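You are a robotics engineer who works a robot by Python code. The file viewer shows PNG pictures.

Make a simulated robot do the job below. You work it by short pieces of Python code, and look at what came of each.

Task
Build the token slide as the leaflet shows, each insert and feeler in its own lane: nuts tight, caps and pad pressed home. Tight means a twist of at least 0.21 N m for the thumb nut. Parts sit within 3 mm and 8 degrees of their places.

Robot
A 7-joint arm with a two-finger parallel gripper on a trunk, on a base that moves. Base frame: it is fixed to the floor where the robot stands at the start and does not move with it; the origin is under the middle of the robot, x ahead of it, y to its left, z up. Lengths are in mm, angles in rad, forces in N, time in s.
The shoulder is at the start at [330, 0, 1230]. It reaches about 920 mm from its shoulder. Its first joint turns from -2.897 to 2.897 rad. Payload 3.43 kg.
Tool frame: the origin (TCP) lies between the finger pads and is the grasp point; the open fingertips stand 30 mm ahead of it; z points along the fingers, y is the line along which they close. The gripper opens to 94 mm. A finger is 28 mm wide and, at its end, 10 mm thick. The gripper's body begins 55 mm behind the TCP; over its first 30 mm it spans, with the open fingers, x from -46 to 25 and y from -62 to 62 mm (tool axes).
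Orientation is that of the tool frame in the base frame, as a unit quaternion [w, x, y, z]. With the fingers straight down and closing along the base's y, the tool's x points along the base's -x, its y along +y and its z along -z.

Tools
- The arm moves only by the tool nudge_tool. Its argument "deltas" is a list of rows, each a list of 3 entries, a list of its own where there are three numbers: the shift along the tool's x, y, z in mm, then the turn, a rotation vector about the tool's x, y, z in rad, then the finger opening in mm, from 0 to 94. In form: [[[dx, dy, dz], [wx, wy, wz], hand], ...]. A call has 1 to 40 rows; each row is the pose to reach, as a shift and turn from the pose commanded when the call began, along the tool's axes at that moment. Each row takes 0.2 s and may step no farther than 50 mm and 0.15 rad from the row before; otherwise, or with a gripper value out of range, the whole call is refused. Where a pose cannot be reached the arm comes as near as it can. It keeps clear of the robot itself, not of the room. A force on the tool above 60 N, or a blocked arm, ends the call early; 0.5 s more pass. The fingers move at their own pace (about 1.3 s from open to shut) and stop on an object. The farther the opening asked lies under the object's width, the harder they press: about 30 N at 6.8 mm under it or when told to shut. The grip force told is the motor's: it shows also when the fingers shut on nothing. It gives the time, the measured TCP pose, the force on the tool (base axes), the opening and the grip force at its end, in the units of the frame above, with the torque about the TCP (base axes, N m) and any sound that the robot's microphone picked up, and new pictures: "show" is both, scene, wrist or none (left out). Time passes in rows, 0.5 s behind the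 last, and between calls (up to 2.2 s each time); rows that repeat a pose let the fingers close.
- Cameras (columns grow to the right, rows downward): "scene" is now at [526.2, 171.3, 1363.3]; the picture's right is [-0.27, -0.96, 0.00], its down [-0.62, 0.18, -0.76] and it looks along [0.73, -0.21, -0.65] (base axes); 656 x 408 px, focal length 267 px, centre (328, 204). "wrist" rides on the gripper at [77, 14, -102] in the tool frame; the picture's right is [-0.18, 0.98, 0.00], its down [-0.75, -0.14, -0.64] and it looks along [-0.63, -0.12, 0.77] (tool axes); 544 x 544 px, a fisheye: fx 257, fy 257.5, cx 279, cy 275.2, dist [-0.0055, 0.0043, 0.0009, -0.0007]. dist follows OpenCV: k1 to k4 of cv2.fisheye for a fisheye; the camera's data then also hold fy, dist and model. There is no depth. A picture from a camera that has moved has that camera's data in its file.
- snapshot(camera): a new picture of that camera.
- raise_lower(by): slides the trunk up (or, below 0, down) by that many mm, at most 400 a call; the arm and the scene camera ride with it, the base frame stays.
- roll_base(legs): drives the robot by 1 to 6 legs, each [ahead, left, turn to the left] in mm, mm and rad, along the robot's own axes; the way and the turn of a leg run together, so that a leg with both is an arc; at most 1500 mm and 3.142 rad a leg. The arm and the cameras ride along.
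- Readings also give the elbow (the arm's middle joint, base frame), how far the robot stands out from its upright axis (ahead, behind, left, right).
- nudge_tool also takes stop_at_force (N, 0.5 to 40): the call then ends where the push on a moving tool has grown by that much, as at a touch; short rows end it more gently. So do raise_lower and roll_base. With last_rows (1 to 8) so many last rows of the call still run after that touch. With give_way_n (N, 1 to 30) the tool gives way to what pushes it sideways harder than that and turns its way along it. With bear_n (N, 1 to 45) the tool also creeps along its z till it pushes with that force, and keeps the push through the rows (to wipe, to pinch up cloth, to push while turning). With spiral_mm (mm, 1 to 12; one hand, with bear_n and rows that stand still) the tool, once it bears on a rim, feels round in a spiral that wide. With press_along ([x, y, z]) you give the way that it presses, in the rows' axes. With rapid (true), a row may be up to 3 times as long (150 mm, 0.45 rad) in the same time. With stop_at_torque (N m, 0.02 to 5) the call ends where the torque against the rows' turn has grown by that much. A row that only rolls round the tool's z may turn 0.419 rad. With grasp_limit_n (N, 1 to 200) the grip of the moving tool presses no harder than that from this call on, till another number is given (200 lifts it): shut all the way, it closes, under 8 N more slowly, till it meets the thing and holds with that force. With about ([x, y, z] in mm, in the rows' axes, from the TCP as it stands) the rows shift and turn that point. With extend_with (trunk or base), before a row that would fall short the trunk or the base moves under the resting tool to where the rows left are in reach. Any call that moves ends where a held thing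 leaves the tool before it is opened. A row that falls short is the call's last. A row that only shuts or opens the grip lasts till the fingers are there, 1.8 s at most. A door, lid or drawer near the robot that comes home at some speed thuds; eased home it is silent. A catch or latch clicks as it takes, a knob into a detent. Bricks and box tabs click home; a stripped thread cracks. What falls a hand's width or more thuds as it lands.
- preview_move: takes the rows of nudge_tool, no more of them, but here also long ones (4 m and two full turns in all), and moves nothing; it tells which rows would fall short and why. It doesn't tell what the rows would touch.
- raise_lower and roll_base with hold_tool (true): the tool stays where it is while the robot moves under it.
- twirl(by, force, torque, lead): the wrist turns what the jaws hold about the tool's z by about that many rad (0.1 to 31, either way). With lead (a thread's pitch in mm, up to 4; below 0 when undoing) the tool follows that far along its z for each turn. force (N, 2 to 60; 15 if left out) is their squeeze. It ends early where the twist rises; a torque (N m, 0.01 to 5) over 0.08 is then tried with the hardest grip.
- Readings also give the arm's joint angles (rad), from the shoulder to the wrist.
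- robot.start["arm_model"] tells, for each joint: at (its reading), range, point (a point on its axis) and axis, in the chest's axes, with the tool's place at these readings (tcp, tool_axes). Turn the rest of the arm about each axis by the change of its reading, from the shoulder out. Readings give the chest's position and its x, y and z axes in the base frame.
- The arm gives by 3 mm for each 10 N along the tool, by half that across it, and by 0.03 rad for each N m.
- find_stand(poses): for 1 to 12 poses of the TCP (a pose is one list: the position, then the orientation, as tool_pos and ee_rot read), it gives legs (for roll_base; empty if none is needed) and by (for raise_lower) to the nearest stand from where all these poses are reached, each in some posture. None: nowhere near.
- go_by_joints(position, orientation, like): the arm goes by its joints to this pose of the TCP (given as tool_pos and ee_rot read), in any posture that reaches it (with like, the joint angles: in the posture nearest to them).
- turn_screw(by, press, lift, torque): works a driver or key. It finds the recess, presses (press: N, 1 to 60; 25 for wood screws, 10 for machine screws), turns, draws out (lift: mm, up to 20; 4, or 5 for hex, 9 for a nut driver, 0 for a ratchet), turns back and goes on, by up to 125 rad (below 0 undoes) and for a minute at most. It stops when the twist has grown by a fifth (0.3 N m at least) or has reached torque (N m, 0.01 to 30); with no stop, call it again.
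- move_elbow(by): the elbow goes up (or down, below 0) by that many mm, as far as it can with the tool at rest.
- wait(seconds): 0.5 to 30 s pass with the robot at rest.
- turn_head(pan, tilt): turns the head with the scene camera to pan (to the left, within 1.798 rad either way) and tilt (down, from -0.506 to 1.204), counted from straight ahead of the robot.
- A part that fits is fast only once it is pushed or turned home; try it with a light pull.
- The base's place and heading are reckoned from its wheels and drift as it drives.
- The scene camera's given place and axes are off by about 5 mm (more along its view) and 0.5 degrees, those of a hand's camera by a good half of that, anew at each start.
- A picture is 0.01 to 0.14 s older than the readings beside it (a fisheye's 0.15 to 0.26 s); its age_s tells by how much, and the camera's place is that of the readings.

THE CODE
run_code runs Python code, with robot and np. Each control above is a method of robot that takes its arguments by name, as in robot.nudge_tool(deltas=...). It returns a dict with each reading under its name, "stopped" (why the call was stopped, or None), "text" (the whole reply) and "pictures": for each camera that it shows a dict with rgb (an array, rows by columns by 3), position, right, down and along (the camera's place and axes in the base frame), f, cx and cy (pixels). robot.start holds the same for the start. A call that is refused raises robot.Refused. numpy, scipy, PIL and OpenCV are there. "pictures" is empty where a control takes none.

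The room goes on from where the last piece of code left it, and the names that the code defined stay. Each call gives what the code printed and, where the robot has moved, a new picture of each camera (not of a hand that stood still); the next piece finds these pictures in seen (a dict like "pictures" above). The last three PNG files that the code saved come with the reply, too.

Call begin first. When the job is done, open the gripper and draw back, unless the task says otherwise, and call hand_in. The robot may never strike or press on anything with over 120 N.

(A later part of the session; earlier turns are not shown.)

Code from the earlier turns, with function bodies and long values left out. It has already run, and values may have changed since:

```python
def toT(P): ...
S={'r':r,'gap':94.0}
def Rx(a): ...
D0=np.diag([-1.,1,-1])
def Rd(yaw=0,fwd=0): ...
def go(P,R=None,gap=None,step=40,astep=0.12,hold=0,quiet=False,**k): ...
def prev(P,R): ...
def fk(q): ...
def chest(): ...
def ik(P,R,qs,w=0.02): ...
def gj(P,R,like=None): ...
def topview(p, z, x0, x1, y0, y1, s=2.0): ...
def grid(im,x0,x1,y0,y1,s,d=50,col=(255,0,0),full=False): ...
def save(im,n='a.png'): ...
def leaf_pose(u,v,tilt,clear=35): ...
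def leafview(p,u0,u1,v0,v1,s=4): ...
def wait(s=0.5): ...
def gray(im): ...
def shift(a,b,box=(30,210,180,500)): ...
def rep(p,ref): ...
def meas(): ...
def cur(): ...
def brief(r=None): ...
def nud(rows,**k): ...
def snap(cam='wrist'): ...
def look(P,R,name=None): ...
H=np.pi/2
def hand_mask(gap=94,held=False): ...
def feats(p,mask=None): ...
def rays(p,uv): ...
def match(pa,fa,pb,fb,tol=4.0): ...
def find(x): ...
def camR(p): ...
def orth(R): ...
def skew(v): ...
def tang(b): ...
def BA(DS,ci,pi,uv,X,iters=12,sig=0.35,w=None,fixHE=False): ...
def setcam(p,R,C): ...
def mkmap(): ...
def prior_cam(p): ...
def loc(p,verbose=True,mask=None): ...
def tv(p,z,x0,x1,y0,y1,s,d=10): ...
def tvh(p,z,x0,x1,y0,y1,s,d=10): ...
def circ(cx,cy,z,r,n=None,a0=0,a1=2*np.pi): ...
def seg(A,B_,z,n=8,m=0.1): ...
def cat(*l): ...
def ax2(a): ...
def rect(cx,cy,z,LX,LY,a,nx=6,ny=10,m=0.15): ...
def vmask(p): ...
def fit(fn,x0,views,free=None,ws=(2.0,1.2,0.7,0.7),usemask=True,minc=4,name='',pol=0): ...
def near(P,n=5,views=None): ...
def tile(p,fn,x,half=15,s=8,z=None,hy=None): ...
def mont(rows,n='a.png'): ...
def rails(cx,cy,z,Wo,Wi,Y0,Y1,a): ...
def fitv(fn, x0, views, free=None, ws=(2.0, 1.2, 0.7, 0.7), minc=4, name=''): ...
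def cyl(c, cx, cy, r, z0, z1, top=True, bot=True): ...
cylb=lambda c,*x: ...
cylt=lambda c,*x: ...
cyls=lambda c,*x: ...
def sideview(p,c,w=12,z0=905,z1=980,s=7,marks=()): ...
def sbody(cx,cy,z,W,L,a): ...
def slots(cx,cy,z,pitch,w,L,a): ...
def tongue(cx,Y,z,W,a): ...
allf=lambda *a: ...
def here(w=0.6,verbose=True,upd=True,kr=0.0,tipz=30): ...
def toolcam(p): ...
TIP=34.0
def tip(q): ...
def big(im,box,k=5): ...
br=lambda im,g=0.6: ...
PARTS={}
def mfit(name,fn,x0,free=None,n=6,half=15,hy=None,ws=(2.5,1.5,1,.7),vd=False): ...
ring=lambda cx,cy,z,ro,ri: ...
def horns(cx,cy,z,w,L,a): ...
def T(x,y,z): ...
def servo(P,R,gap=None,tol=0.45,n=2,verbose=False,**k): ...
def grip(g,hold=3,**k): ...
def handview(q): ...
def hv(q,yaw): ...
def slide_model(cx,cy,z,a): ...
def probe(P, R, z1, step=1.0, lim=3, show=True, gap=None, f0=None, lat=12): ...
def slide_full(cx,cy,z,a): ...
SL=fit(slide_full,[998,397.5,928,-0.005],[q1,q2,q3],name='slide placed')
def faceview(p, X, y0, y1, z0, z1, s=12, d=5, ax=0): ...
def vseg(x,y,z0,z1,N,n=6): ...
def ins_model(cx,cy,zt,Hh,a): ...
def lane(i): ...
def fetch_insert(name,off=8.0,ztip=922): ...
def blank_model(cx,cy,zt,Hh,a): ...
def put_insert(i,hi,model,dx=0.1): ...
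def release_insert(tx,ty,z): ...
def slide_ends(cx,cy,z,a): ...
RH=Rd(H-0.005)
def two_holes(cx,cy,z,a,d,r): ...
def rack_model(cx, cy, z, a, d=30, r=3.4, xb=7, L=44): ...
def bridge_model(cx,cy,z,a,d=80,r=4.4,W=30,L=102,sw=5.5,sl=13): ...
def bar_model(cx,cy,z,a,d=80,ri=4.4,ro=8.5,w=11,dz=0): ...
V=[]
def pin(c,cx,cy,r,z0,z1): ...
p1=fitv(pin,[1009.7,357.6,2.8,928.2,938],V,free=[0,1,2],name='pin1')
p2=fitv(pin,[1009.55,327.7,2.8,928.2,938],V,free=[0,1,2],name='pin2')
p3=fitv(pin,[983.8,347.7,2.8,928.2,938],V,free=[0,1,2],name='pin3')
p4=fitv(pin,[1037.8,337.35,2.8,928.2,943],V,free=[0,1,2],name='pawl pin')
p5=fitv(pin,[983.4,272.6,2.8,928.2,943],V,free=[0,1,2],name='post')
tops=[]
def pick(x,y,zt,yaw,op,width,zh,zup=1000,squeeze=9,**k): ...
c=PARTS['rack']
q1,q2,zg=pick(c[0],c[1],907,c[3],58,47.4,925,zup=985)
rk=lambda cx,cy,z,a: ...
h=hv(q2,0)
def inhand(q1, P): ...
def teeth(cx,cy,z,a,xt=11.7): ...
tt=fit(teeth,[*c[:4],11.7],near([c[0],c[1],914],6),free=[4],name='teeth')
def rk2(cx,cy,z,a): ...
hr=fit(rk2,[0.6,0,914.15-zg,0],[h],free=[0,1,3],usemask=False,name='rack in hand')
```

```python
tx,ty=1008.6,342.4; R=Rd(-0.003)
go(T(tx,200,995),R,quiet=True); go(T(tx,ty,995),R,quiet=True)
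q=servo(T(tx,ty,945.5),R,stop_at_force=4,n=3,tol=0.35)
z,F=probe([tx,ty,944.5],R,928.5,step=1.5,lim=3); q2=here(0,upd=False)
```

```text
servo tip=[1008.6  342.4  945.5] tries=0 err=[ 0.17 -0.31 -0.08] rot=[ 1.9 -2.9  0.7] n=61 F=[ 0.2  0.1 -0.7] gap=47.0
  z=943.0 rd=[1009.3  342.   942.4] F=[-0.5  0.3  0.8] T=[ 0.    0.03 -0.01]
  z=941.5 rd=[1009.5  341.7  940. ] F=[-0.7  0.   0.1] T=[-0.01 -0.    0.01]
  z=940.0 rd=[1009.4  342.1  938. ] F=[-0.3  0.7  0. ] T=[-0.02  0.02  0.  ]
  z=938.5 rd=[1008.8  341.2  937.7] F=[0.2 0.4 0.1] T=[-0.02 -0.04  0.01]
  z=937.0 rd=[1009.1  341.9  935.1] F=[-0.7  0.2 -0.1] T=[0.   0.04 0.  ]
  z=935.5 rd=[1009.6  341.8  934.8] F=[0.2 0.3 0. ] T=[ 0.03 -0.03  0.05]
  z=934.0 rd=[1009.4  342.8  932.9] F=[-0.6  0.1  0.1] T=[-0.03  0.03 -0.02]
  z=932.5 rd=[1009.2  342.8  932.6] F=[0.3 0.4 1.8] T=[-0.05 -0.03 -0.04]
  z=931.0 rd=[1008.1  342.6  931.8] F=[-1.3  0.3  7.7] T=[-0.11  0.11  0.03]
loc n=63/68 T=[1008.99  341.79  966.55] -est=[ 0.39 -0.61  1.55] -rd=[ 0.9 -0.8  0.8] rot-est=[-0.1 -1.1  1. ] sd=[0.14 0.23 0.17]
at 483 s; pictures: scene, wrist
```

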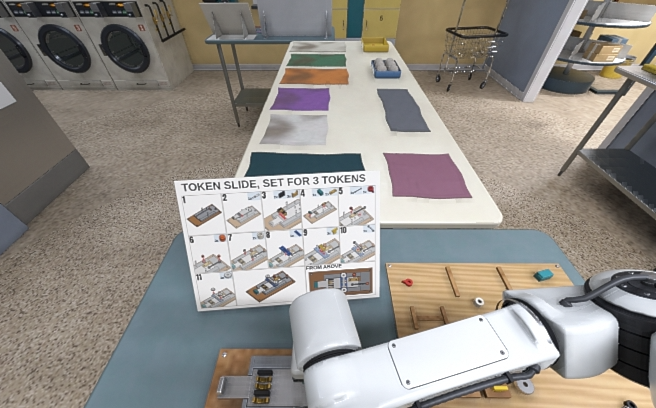

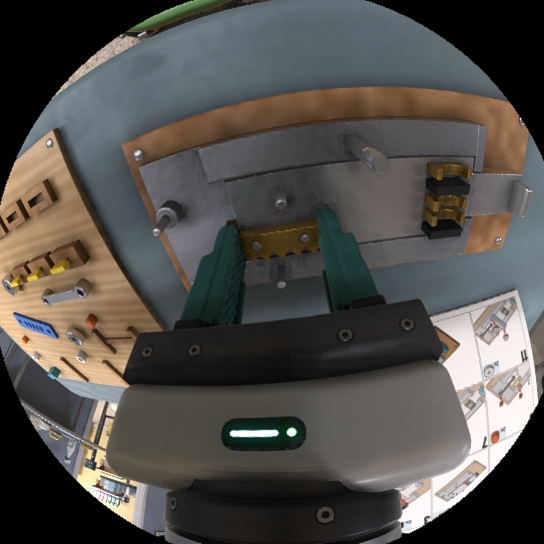

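```python
h=hv(q2,0); fit(rk2,hr,[h],free=[0,1,3],usemask=False,name='rack in hand')
wait(1); print(toT(S['r']['mean force']),toT(S['r']['ft_torque']))
mont([[br(tv(q2,937.3,985,1030,305,380,12,5),.7)],[br(faceview(q2,1002.8,305,380,920,950,12),.7)]])
```

```text
rack in hand [ 0.083 -1.197  7.077  0.011] n 34 med 0.05
[-1.389  0.186  7.24 ] [-0.107  0.12  -0.01 ]
at 484 s; pictures: scene, wrist, a.png
```

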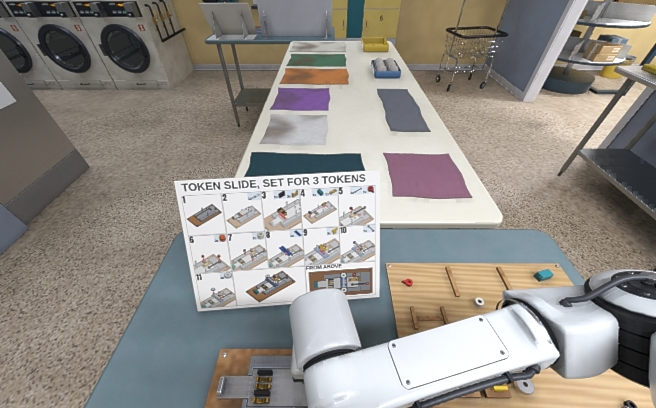

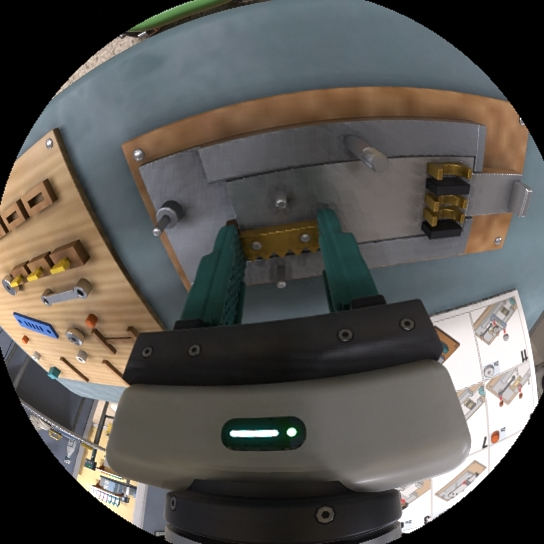

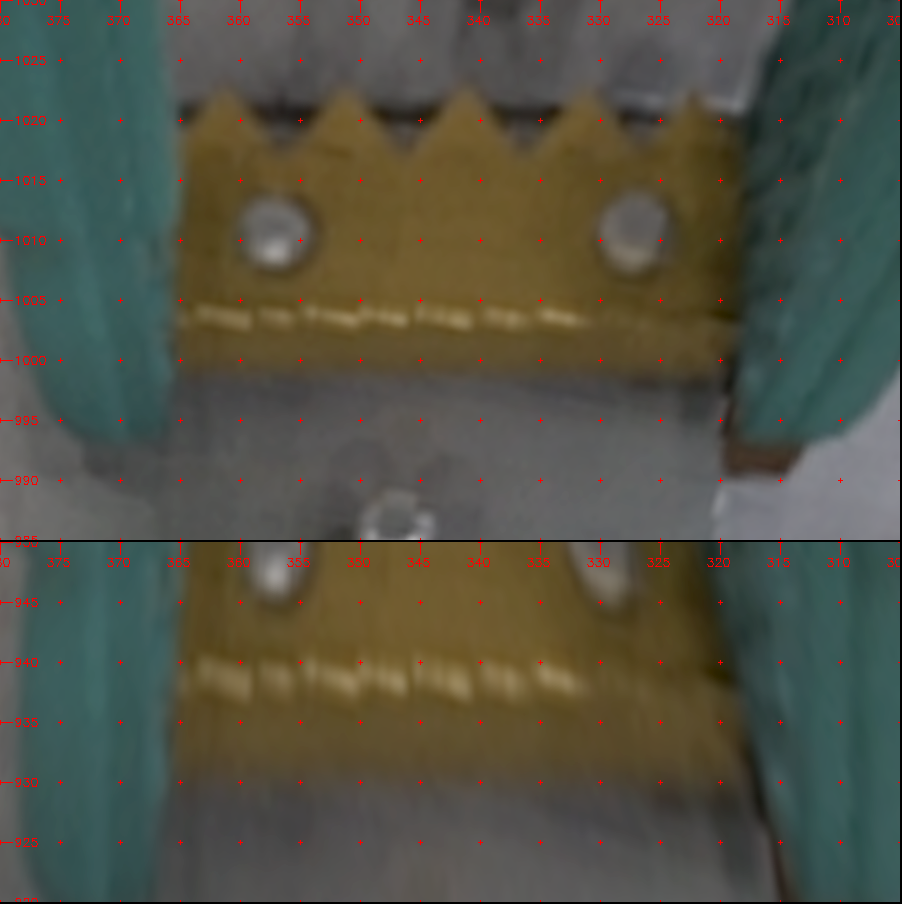

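```python
go(T(tx,ty,932.8),R,quiet=True); grip(55,3)
go(T(tx,ty,990),R,step=15,quiet=True)
V=[here(verbose=False)]
for P,a in [(T(1085,330,985),0),(T(1000,400,990),H),(T(1010,350,990),H)]:
    go(P,Rd(a),quiet=True); V.append(here(verbose=False))
def rack_out(cx,cy,z,a,xb=6.69,L=47.36):
    ex,ey=ax2(a); c=np.array([cx,cy]); K=lambda i,j: c+ex*i+ey*j
    return cat(seg(K(-xb,-L/2),K(-xb,L/2),z,12),seg(K(-xb,-L/2),K(5,-L/2),z,5),seg(K(-xb,L/2),K(5,L/2),z,5),two_holes(cx,cy,z,a,30,3.49))
x=fit(rack_out,[1009.5,342.4,937.3,0],V,name='rack placed')
mont([[br(tile(v,rack_out,x,20,9,hy=33),.8) for v in V[:2]],[br(tile(v,rack_out,x,20,9,hy=33),.8) for v in V[2:]]])
```

```text
t=485.4 est=[1008.6  342.4  966.8] rd=[1009.7  342.5  964.1] yaw=-0.003 F=[ 0.1 -0.4  0.7] T=[ 0.02 -0.01  0.  ] gap=55.1 g=0.0 | mean force: [-0.09, 0.27, 0.8]
rack placed [1010.378  341.689  936.647   -0.011] n 154 med 0.19
at 494 s; pictures: scene, wrist, a.png
```

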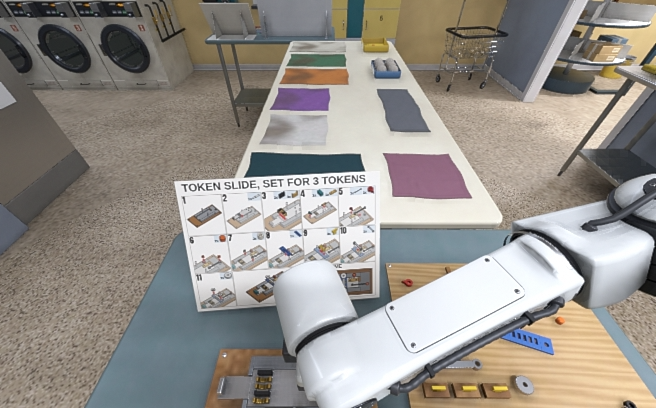

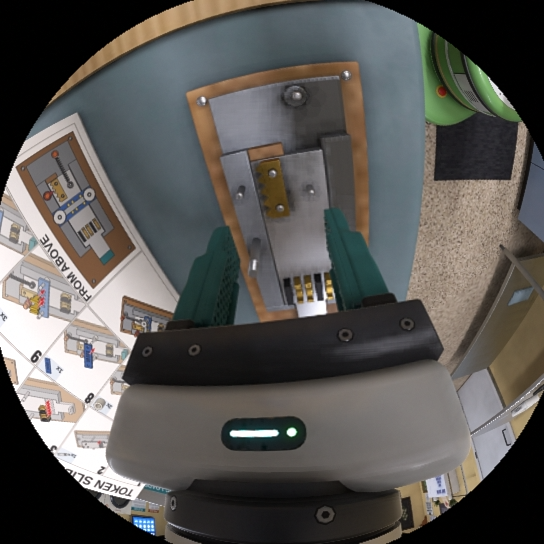

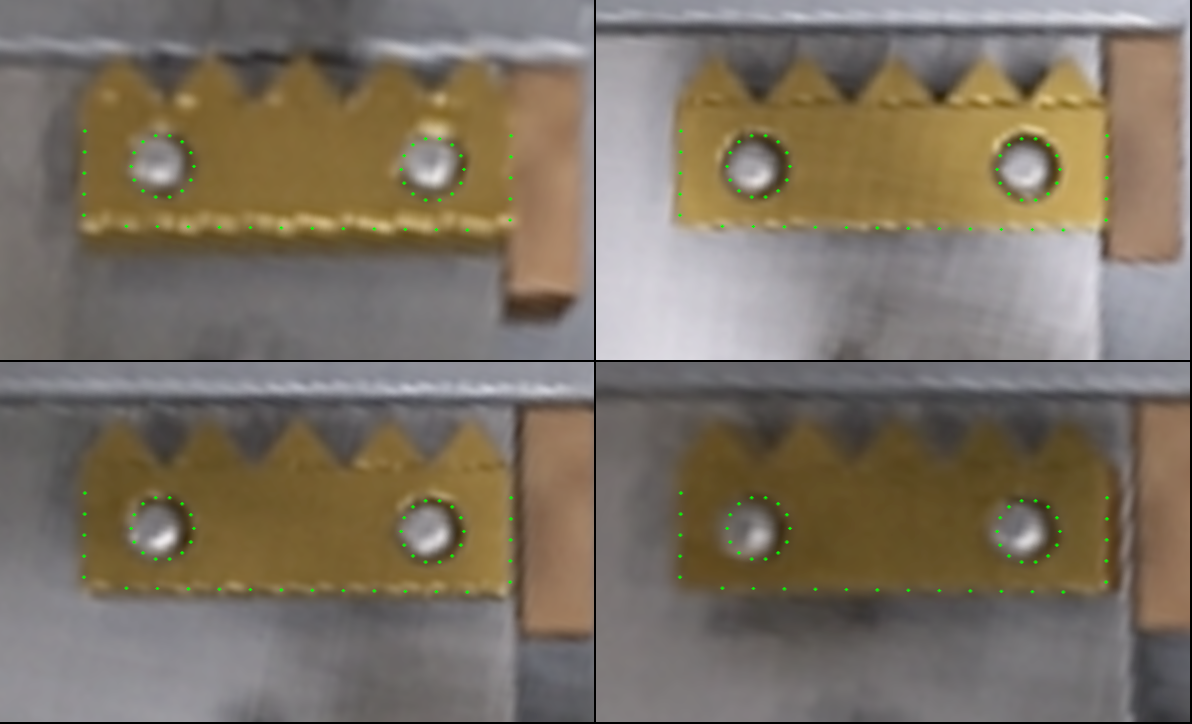

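```python
c=PARTS['pad']
go(T(1050,100,995),Rd(0.8),46,quiet=True)
prev(T(c[0],c[1],985),Rd(c[5]))
q1,q2,zg=pick(c[0],c[1],909.5,c[5],46,34,934,zup=985)
print('from grasp',inhand(q1,[c[0],c[1],926]))
h=hv(q2,0)
mont([[br(tv(h,926-zg,-25,20,-30,30,10,5),.8),br(faceview(h,-9,-30,30,-15,30,10),.8)]])
```

```text
every row is in reach
servo tip=[1233.2 -196.   934. ] tries=1 err=[ 0.13 -0.92 -0.42] rot=[-3.9 -1.1 -2.7] n=5 F=[ 0.1  0.1 -0.1] gap=46.1
servo tip=[1233.2 -196.   909.5] tries=0 err=[-0.11 -0.16  0.16] rot=[-4.1 -1.2 -3.8] n=6 F=[ 0.4  0.3 -0.1] gap=46.1
t=504.0 est=[1233.2 -196.   943.5] rd=[1233.3 -195.7  944.6] yaw=0.261 F=[ 0.4  0.4 -0.2] T=[ 0.02  0.   -0.01] gap=36.3 g=0.0 | mean force: [-0.08, -0.02, -0.14]
t=505.4 est=[1233.2 -196.   943.5] rd=[1234.4 -196.7  944.2] yaw=0.263 F=[0.2 0.6 1.7] T=[-0.05 -0.    0.01] gap=33.6 g=25.4 | mean force: [0.25, 0.27, 1.19]
loc n=17/22 T=[1233.27 -197.02 1018.81] -est=[ 0.1  -1.05 -0.19] -rd=[-1.8 -0.6  0.1] rot-est=[-1.5  5.3 -2.6] sd=[0.15 0.17 0.23]
grip z 909.65 gap 33.6 F [-0.1 -0.  -0.1]
from grasp [ 0.312  0.54  16.352]
at 510 s; pictures: scene, wrist, a.png
```

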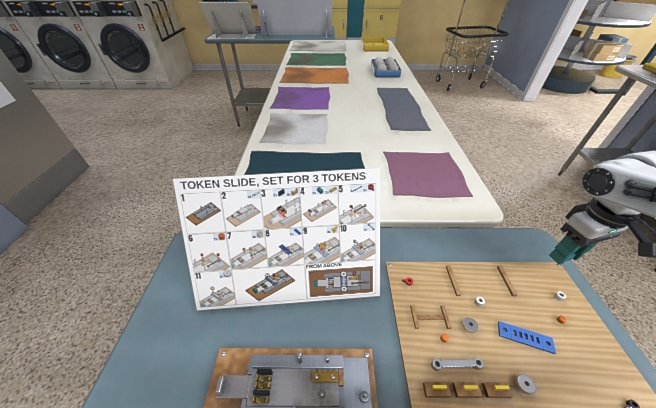

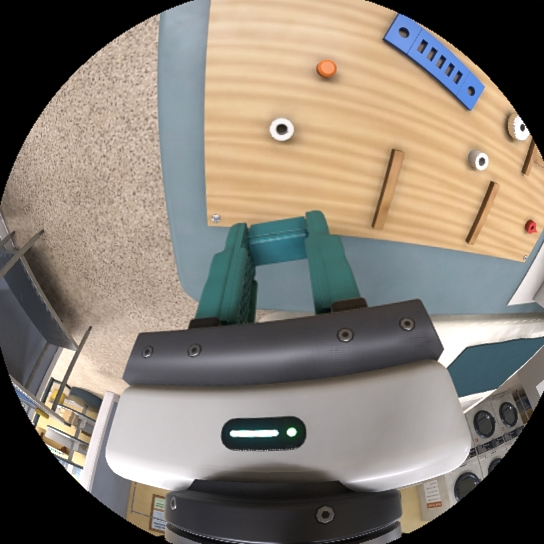

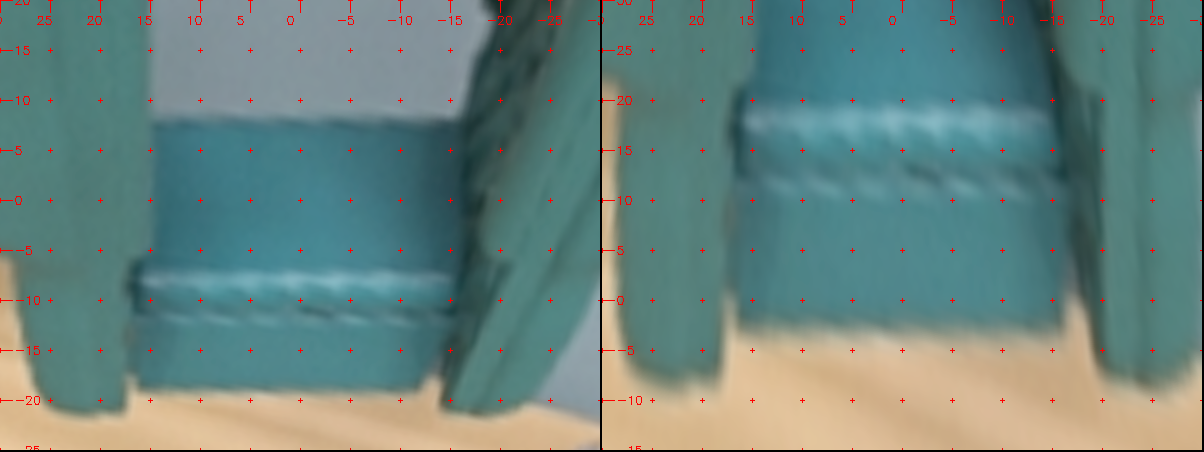

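```python
go(T(1050,100,1000),Rd(0.9),quiet=True); go(T(998,300,1000),RH,quiet=True)
V=[]
for P in (T(998,560,1000),T(998,590,975),T(998,560,965)):
    go(P,RH,quiet=True); V.append(here(verbose=False))
fit(slide_ends,SL,V,free=[0,1],name='slide')
def tabm(cx,cy,zt=944,W=24,D=8,a=-0.005):
    ex,ey=ax2(a); c=np.array([cx,cy]); K=lambda i,j: c+ex*i+ey*j
    return cat(seg(K(-W/2,-D/2),K(W/2,-D/2),928.2,8),seg(K(-W/2,D/2-.7),K(W/2,D/2-.7),zt,8),seg(K(-W/2,-D/2),K(-W/2,D/2),zt-1,4),seg(K(W/2,-D/2),K(W/2,D/2),zt-1,4))
tb3=fit(tabm,[998.3,526.4],V,name='tab',ws=(1,.7,.7))
mont([[br(tile(v,tabm,tb3,20,10,hy=15,z=944),.8) for v in V]])
```

```text
slide [997.627 397.722 928.194  -0.005] n 74 med 0.11
tab [997.748 526.74 ] n 73 med 0.1
at 519 s; pictures: scene, wrist, a.png
```

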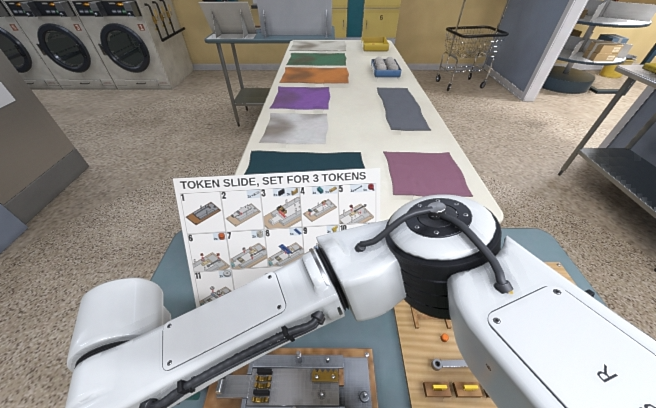

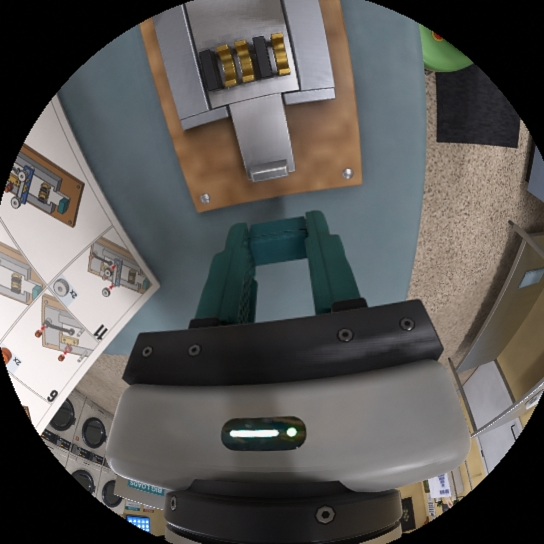

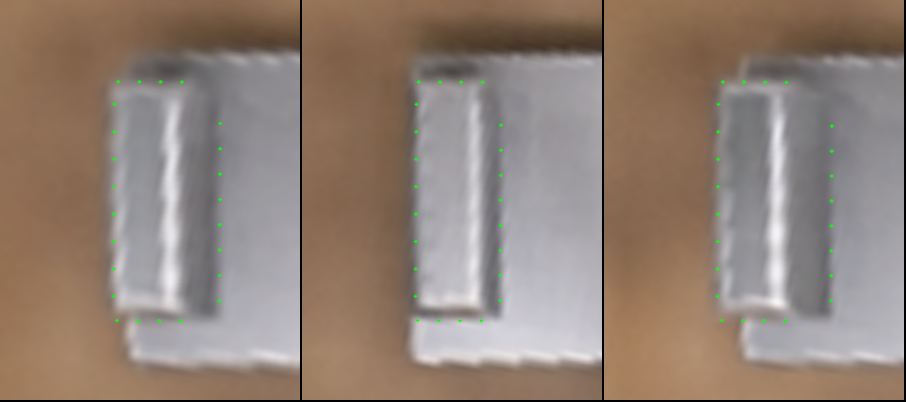

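```python
tx,ty=998.0,526.5
q=servo(T(tx,ty,952),RH,stop_at_force=4,n=3,tol=0.35)
wait(.6); f0=toT(S['r']['mean force'])
z,F=probe([tx,ty,951],RH,931,step=1.2,lim=3.5,f0=f0); q2=here(0,upd=False)
```

```text
servo tip=[998.  526.5 952. ] tries=3 err=[-0.09  0.41 -0.24] rot=[2.  1.3 1.9] n=111 F=[-0.2 -0.   0. ] gap=33.6
  z=949.8 rd=[998.3 526.2 950.1] F=[ 0.1 -0.2 -0.2] T=[-0.01 -0.02  0.01]
  z=948.6 rd=[997.9 526.2 948.1] F=[ 0.4 -0.4 -0. ] T=[-0.02 -0.04  0.01]
  z=947.4 rd=[998.5 525.4 947.1] F=[ 0.1 -0.3  0.1] T=[-0.   -0.03  0.02]
  z=946.2 rd=[997.9 524.9 944.6] F=[-0.1 -0.1 -0. ] T=[-0.01 -0.    0.01]
  z=945.0 rd=[998.4 525.5 944.7] F=[ 0.   0.1 -0.5] T=[ 0.02  0.02 -0.03]
  z=943.8 rd=[999.  525.3 943.7] F=[-0.1 -0.3 -0.2] T=[-0.03  0.03 -0.03]
  z=942.6 rd=[998.9 525.6 943. ] F=[ 0.6 -0.7  0.2] T=[-0.01  0.01  0.  ]
  z=941.4 rd=[999.8 525.4 940.7] F=[ 0.  -0.6 -0.1] T=[-0.04 -0.01  0.01]
  z=940.2 rd=[998.5 525.2 938.6] F=[ 0.2 -0.7 -0.1] T=[-0.    0.01  0.  ]
  z=939.0 rd=[997.6 525.3 939.5] F=[ 0.4 -0.8  0.4] T=[-0.02 -0.    0.06]
  z=937.8 rd=[999.6 526.1 937.2] F=[-0.1 -0.7  0.1] T=[-0.02 -0.01  0.  ]
  z=936.6 rd=[999.4 526.1 937.4] F=[ 0.3 -0.1 -0. ] T=[-0.    0.02 -0.03]
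  z=935.4 rd=[998.6 524.7 935.6] F=[ 0.3  0.2 -0.2] T=[ 0.03 -0.01 -0.04]
  z=934.2 rd=[999.3 525.1 935.3] F=[ 0.1 -0.2 -0.2] T=[ 0.02  0.02 -0.03]
  z=933.0 rd=[999.5 524.9 935.5] F=[-0.1 -0.9  4.1] T=[-0.18  0.11  0.  ] heard: snap
loc n=86/94 T=[998.43 526.03 968.42] -est=[ 0.43 -0.47  1.42] -rd=[-1.1  1.1 -1.1] rot-est=[-2.6 -3.2  2.1] sd=[0.12 0.13 0.2 ]
at 541 s; pictures: scene, wrist
```

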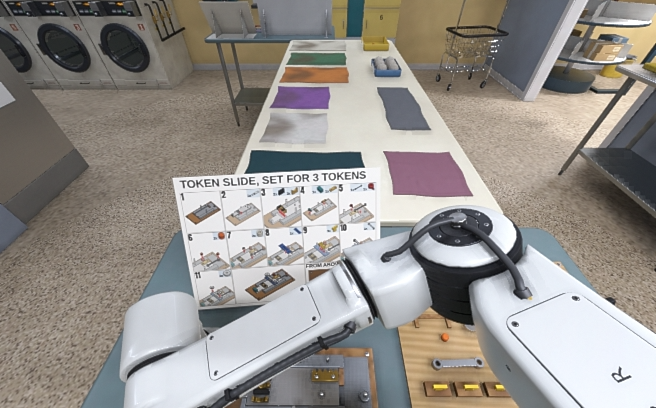

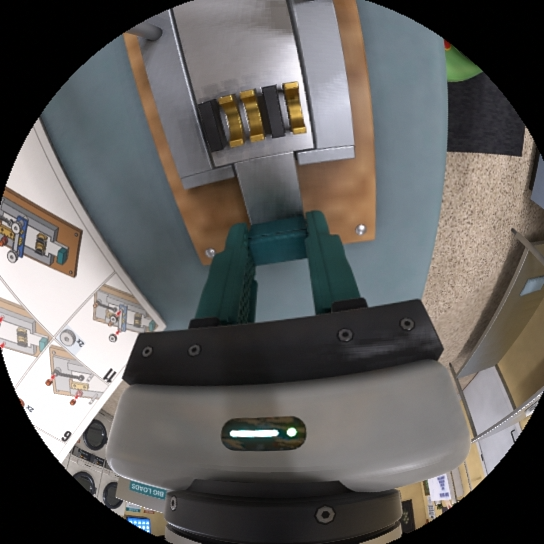

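```python
z,F=probe([tx,ty,933],RH,931.8,step=0.6,lim=6,f0=f0); q2=here(0,upd=False)
for zz in(933.5,934.5,935.3,936.1):
    go(T(tx,ty,zz),RH,quiet=True,hold=4); F=toT(S['r']['mean force'])-f0; print(zz,F.round(1),toT(S['r']['ft_torque']).round(2),(meas()[0]-[0,0,TIP]).round(1))
    if F[2]<-1.2: break
go(T(tx,ty,933.8),RH,quiet=True,hold=4); print(toT(S['r']['mean force'])-f0)
```

```text
z=932.4 rd=[999.6 524.9 935.5] F=[-1.7 -1.1  4.6] T=[-0.19  0.13 -0.07]
  z=931.8 rd=[999.7 525.  935.5] F=[-1.5 -1.3  7.4] T=[-0.18  0.13 -0.05]
loc n=82/90 T=[998.62 526.11 968.54] -est=[ 0.62 -0.39  2.74] -rd=[-1.1  1.2 -1. ] rot-est=[-2.  -1.8  1.9] sd=[0.12 0.13 0.2 ]
933.5 [-0.2 -0.5  2.7] [-0.04  0.   -0.02] [999.8 525.  935.5]
934.5 [ 0.7 -0.3 -0. ] [-0.06 -0.02  0.02] [999.5 525.  935.5]
935.3 [ 0.5 -0.6 -0.4] [-0.07  0.04  0.  ] [999.5 525.  935.5]
936.1 [-0.  -0.5 -1.7] [0.04 0.02 0.  ] [998.9 526.5 936.2]
[ 0.463 -0.689  1.95 ]
at 549 s; pictures: scene, wrist
```

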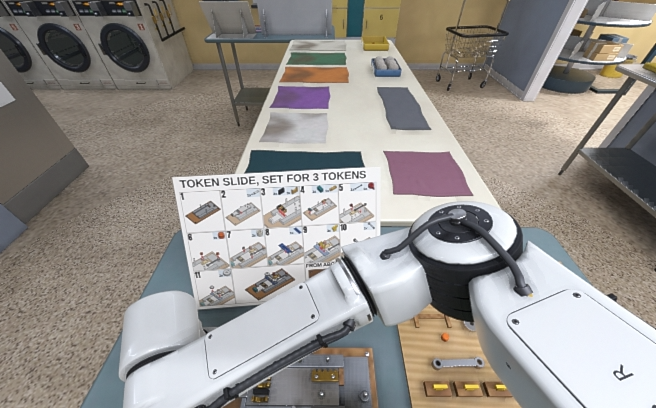

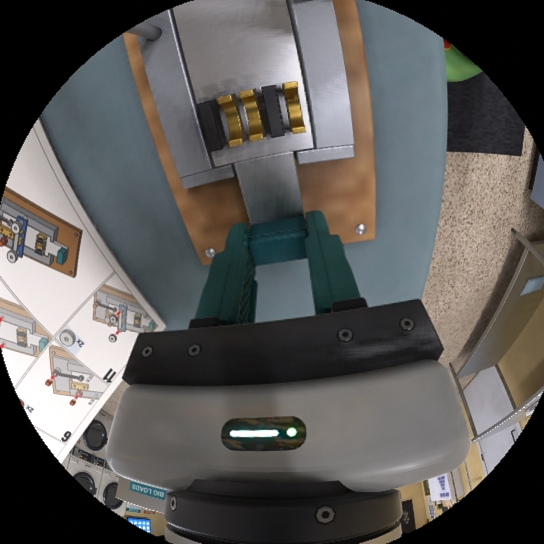

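```python
go(T(tx,ty,934.5),RH,quiet=True); grip(44,3)
go(T(tx,ty,990),RH,step=15,quiet=True); V=[here(verbose=False)]
for P in (T(1020,590,985),T(998,420,995),T(998,350,990)):
    go(P,RH,quiet=True); V.append(here(verbose=False))
pd=fit(rect,[998,526.8,949,33.07,17.04,-0.005],V[:3],free=[0,1,2],name='pad placed')
fit(slide_ends,SL,V[2:],free=[0,1],name='slide'); fit(circ,[983.3,347.6,942.2,2.7],V[2:],free=[0,1],name='spring pin',ws=(1,.7))
tl=[]
def spring_model(cx,cy,z,a,d=75,ri=3.8,ro=7.3):
    ex,ey=ax2(a); c=np.array([cx,cy])
    return cat(two_holes(cx,cy,z,a,d,ri),circ(*(c+ey*d/2),z,ro,14,a+H-2.3,a+H+2.3),circ(*(c-ey*d/2),z,ro,14,a-H-2.3,a-H+2.3))
mfit('spring',spring_model,[959.3,-166.8,914,0.395,74.6,3.9,7.2],half=26,hy=46,ws=(1.2,1,.7,.7))
def pawl_model(cx,cy,z,a,ro=8.85,ri=3.45,Lt=17.5,wb=4.2):
    ex,ey=ax2(a); c=np.array([cx,cy]); K=lambda i,j: c+ex*i+ey*j
    return cat(circ(cx,cy,z,ro,20,a+0.7,a+2*np.pi-0.7),circ(cx,cy,z,ri,12),seg(K(Lt,0),K(8.5,wb),z,6,.15),seg(K(Lt,0),K(8.5,-wb),z,6,.15))
mfit('pawl',pawl_model,[1216.65,138.85,913.8,H-0.2,8.85,3.45,17,4],half=18,ws=(1.5,1,.7,.7))
mont([tl,[br(tile(v,rect,pd,25,6,hy=25),.8) for v in V[:3]]])
```

```text
t=550.8 est=[998.  526.5 968.5] rd=[999.7 526.7 968.8] yaw=1.567 F=[ 0.6 -0.6  0.5] T=[-0.    0.01  0.  ] gap=43.4 g=0.1 | mean force: [0.03, 0.01, 0.37]
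pad placed [998.6   525.784 952.229  33.07   17.04   -0.005] n 45 med 0.09
slide [997.847 397.178 928.194  -0.005] n 18 med 0.1
spring pin [983.821 347.656 942.2     2.7  ] n 45 med 0.11
spring [ 959.686 -168.473  913.996    0.397   74.478    4.059    7.427] n 313 med 0.18
pawl [1216.693  138.809  913.871    1.374    8.829    3.469   18.094    3.586] n 271 med 0.12
at 558 s; pictures: scene, wrist, a.png
```

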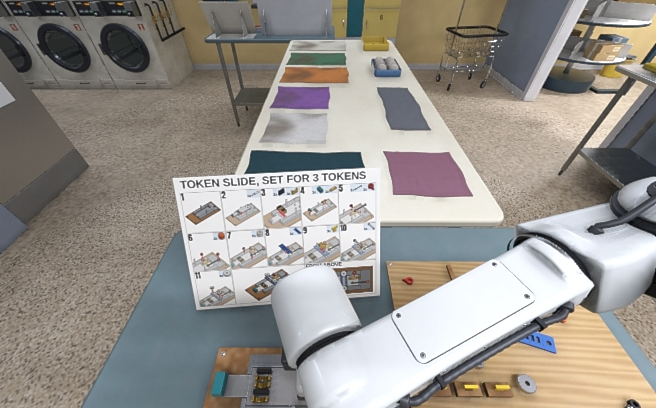

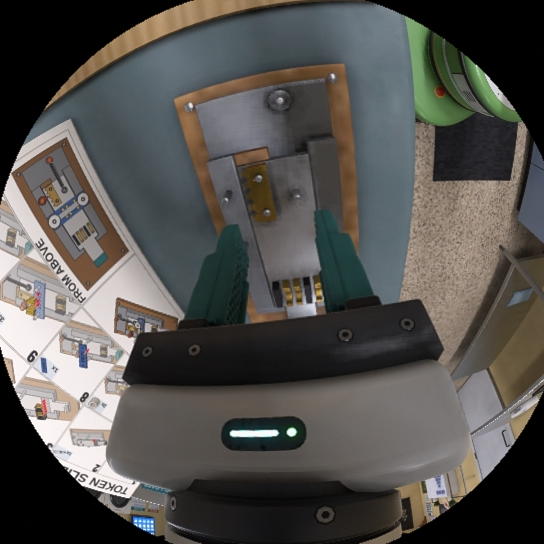

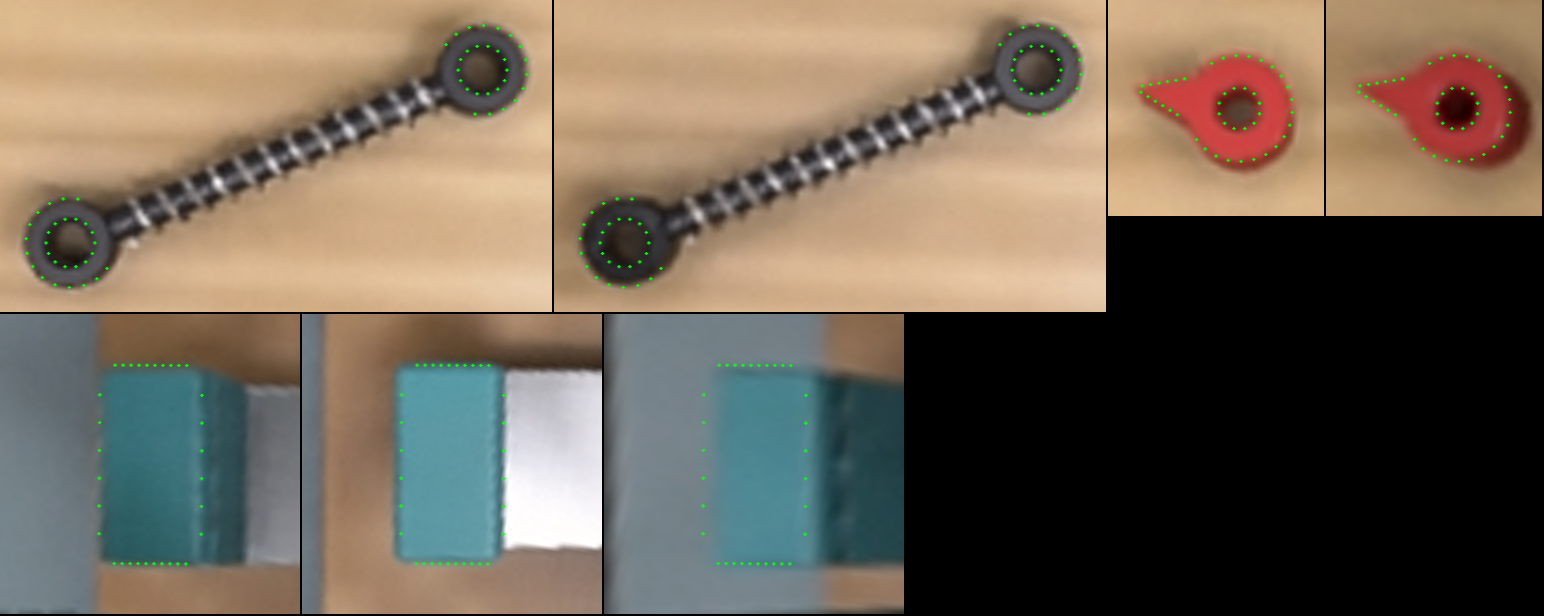

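```python
c=PARTS['spring']
go(T(1000,50,990),Rd(H+0.2),18,quiet=True)
q1,q2,zg=pick(c[0],c[1],906.2,H+c[3],18,7.5,922,zup=980)
print('from grasp',inhand(q1,[c[0],c[1],914]))
h=hv(q2,H)
hs_=fit(spring_model,[0,0,914-zg,0,*c[4:]],[h],free=[0,1,3],usemask=False,name='spring in hand')
mont([[br(tile(h,spring_model,hs_,20,10,hy=55),.8)]])
```

```text
servo tip=[ 959.7 -168.5  922. ] tries=1 err=[-0.39  0.4   0.87] rot=[-0.8 -0.5  3. ] n=10 F=[-0.2 -0.1 -0. ] gap=17.6
servo tip=[ 959.7 -168.5  906.2] tries=0 err=[-0.6  -0.18  0.73] rot=[ 0.  -1.8  3.8] n=10 F=[-0.  -0.2 -0. ] gap=17.6
t=566.4 est=[ 959.7 -168.5  940.2] rd=[ 960.2 -168.8  940.5] yaw=1.970 F=[-0.2 -0.1 -0.3] T=[-0.01 -0.    0.02] gap=8.9 g=0.1 | mean force: [-0.03, 0.21, 0.04]
t=567.8 est=[ 959.7 -168.5  940.2] rd=[ 960.1 -168.5  940.9] yaw=1.970 F=[-0.7  0.8  0.1] T=[ 0.   -0.02 -0.01] gap=6.9 g=30.2 | mean force: [0.04, 0.04, 0.03]
loc n=12/19 T=[ 959.72 -167.72 1014.8 ] -est=[0.04 0.76 0.8 ] -rd=[-0.7 -0.   1.6] rot-est=[0.1 2.4 2.5] sd=[0.18 0.19 0.32]
grip z 906.69 gap 6.9 F [0.1 0.1 0.1]
from grasp [-0.286 -0.085  7.545]
spring in hand [ 0.762  0.732  7.306 -0.023 74.478  4.059  7.427] n 40 med 0.14
at 571 s; pictures: scene, wrist, a.png
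```

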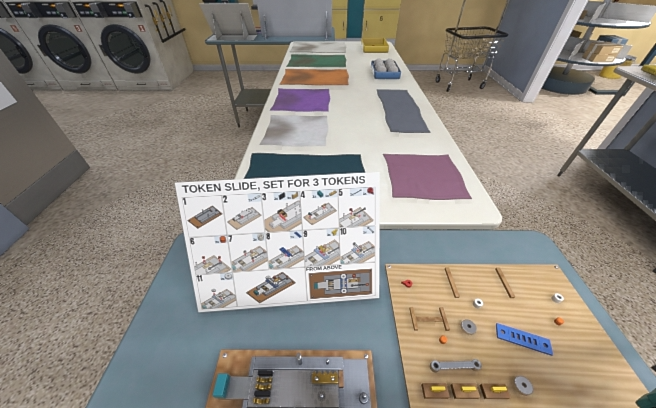

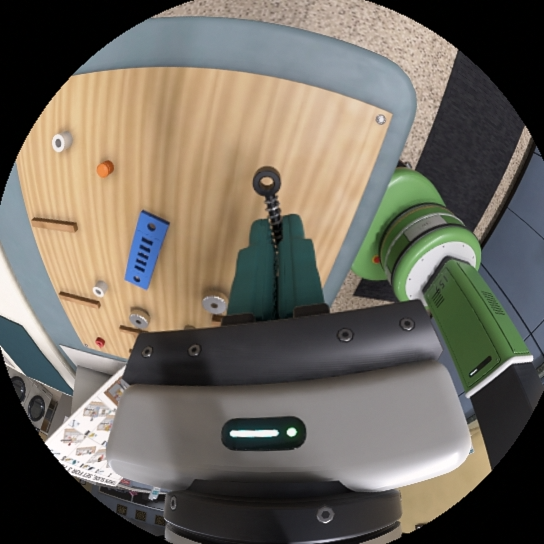

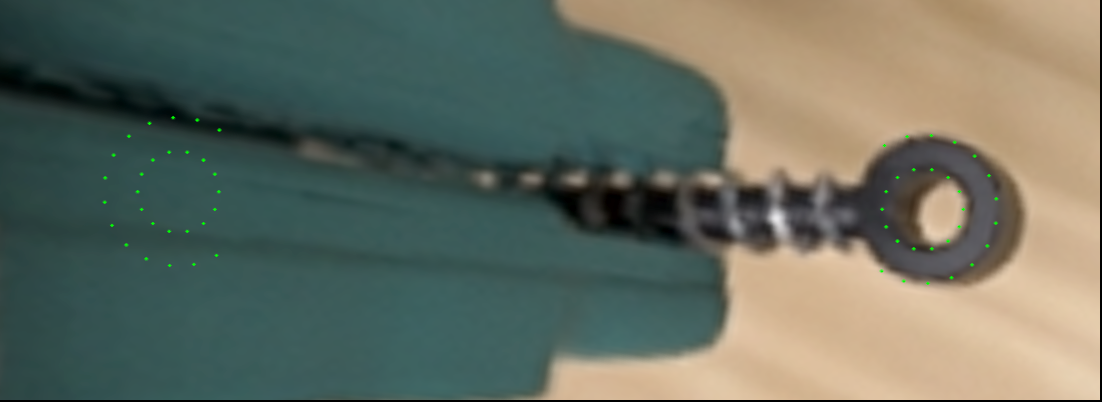

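```python
tx,ty=983.5,310.3; R=Rd(H+0.001)
go(T(tx,0,990),R,quiet=True); go(T(tx,ty,990),R,quiet=True)
q=servo(T(tx,ty,951),R,stop_at_force=4,n=3,tol=0.35)
z,F=probe([tx,ty,950],R,928.5,step=1.5,lim=2.5); q2=here(0,upd=False)
mont([[br(tv(p,zz,965,1002,255,315,10,5),.8) for p,zz in((q,946),(q2,937))]])
```

```text
servo tip=[983.5 310.3 951. ] tries=3 err=[0.02 1.06 0.46] rot=[-0.5 -1.5  3.3] n=182 F=[ 0.2 -0.1 -0.1] gap=6.9
  z=948.5 rd=[983.8 310.7 948.2] F=[-0.2  0.2 -0.4] T=[-0.01 -0.   -0.01]
  z=947.0 rd=[985.  311.4 947.3] F=[-0.1  0.3 -0. ] T=[ 0.01 -0.02 -0.01]
  z=945.5 rd=[983.9 311.7 946.2] F=[-0.2 -0.3 -0. ] T=[-0.05 -0.01 -0.01]
  z=944.0 rd=[983.1 310.4 944.9] F=[ 0.4 -1.2  0.2] T=[-0.09  0.01  0.03]
  z=942.5 rd=[983.4 310.7 943.1] F=[ 0.4 -2.7  0.7] T=[-0.12 -0.05 -0.01]
  z=941.0 rd=[984.9 310.2 942.4] F=[ 0.4 -3.6  2.1] T=[-0.08 -0.03 -0.05]
  z=939.5 rd=[985.  310.1 942.2] F=[-0.5 -4.   3.8] T=[-0.03  0.05 -0.05]
loc n=171/186 T=[983.27 310.48 975.77] -est=[-0.23  0.18  2.27] -rd=[-1.7  0.4 -0.4] rot-est=[-0.8 -3.   1.6] sd=[0.1  0.11 0.2 ]
at 590 s; pictures: scene, wrist, a.png
```

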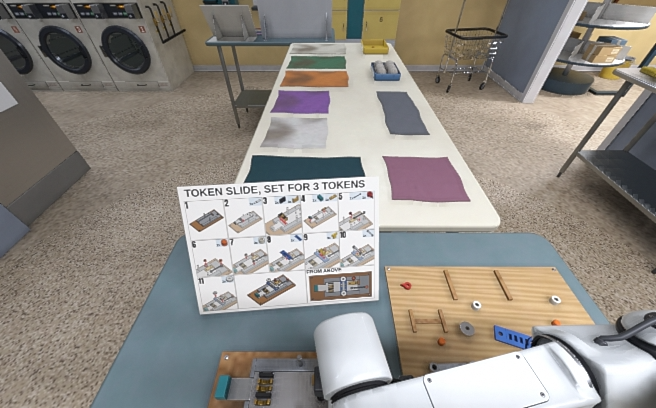

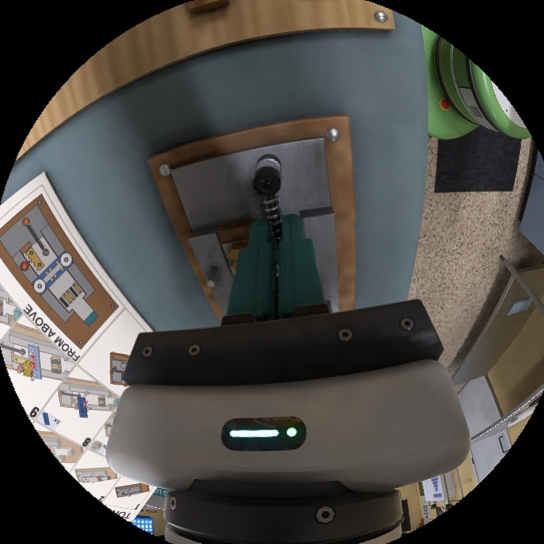

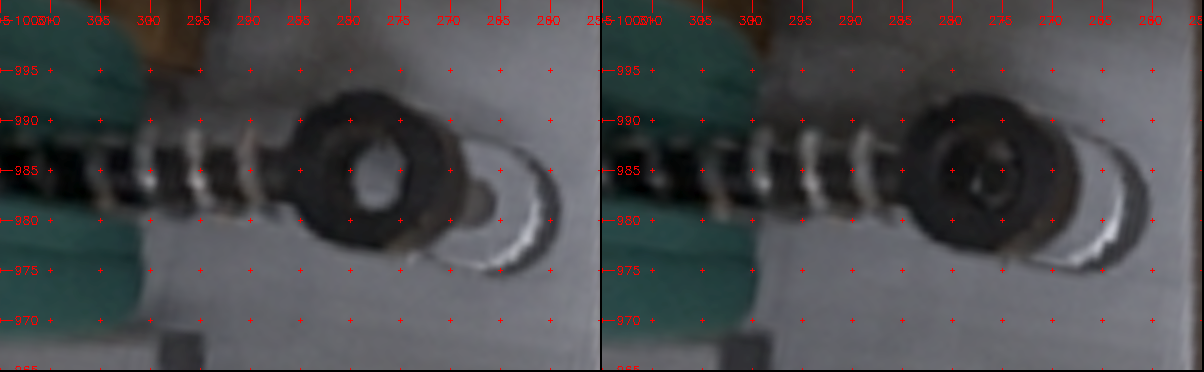

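```python
f0=np.array([0.2,-0.1,-0.1])
ty-=1.0
go(T(tx,ty,940.5),R,quiet=True,hold=4); print(toT(S['r']['mean force'])-f0,toT(S['r']['ft_torque']))
z,F=probe([tx,ty,940.5],R,928.5,step=1.3,lim=4,f0=f0); q2=here(0,upd=False)
```

```text
[ 0.558 -0.823  1.4  ] [ 0.029  0.006 -0.02 ]
  z=939.2 rd=[984.1 310.2 939.3] F=[0.3 0.2 0.1] T=[ 0.    0.   -0.02]
  z=937.9 rd=[983.3 309.5 938.3] F=[-0.1  0.1 -0.1] T=[ 0.03 -0.03 -0.01]
  z=936.6 rd=[983.  310.1 937.4] F=[-0.3  0.1  0.2] T=[-0.03  0.03  0.01]
  z=935.3 rd=[983.9 309.3 935.3] F=[-0.2  0.4  0.1] T=[ 0.   -0.01 -0.01]
  z=934.0 rd=[983.4 310.5 934.5] F=[-0.1  0.1  0. ] T=[-0.03 -0.01  0.02]
  z=932.7 rd=[982.7 309.9 933.5] F=[0.1 0.2 0. ] T=[-0.02 -0.02 -0.01]
  z=931.4 rd=[982.7 310.1 931.5] F=[-0.2  0.3  0.2] T=[-0.01 -0.   -0.02]
  z=930.1 rd=[984.8 309.7 931. ] F=[-0.3  0.4 -0. ] T=[-0.    0.02  0.03]
  z=928.8 rd=[984.7 309.6 929.3] F=[-0.   0.1  2.7] T=[-0.1  -0.02  0.  ]
  z=928.5 rd=[984.7 309.6 929.3] F=[-0.3  0.   2.7] T=[-0.08 -0.01  0.02]
loc n=153/164 T=[983.4  310.39 963.23] -est=[-0.1   1.09  0.73] -rd=[-1.3  0.7 -0.1] rot-est=[-2.  -2.1 -7. ] sd=[0.12 0.13 0.23]
at 602 s; pictures: scene, wrist
```

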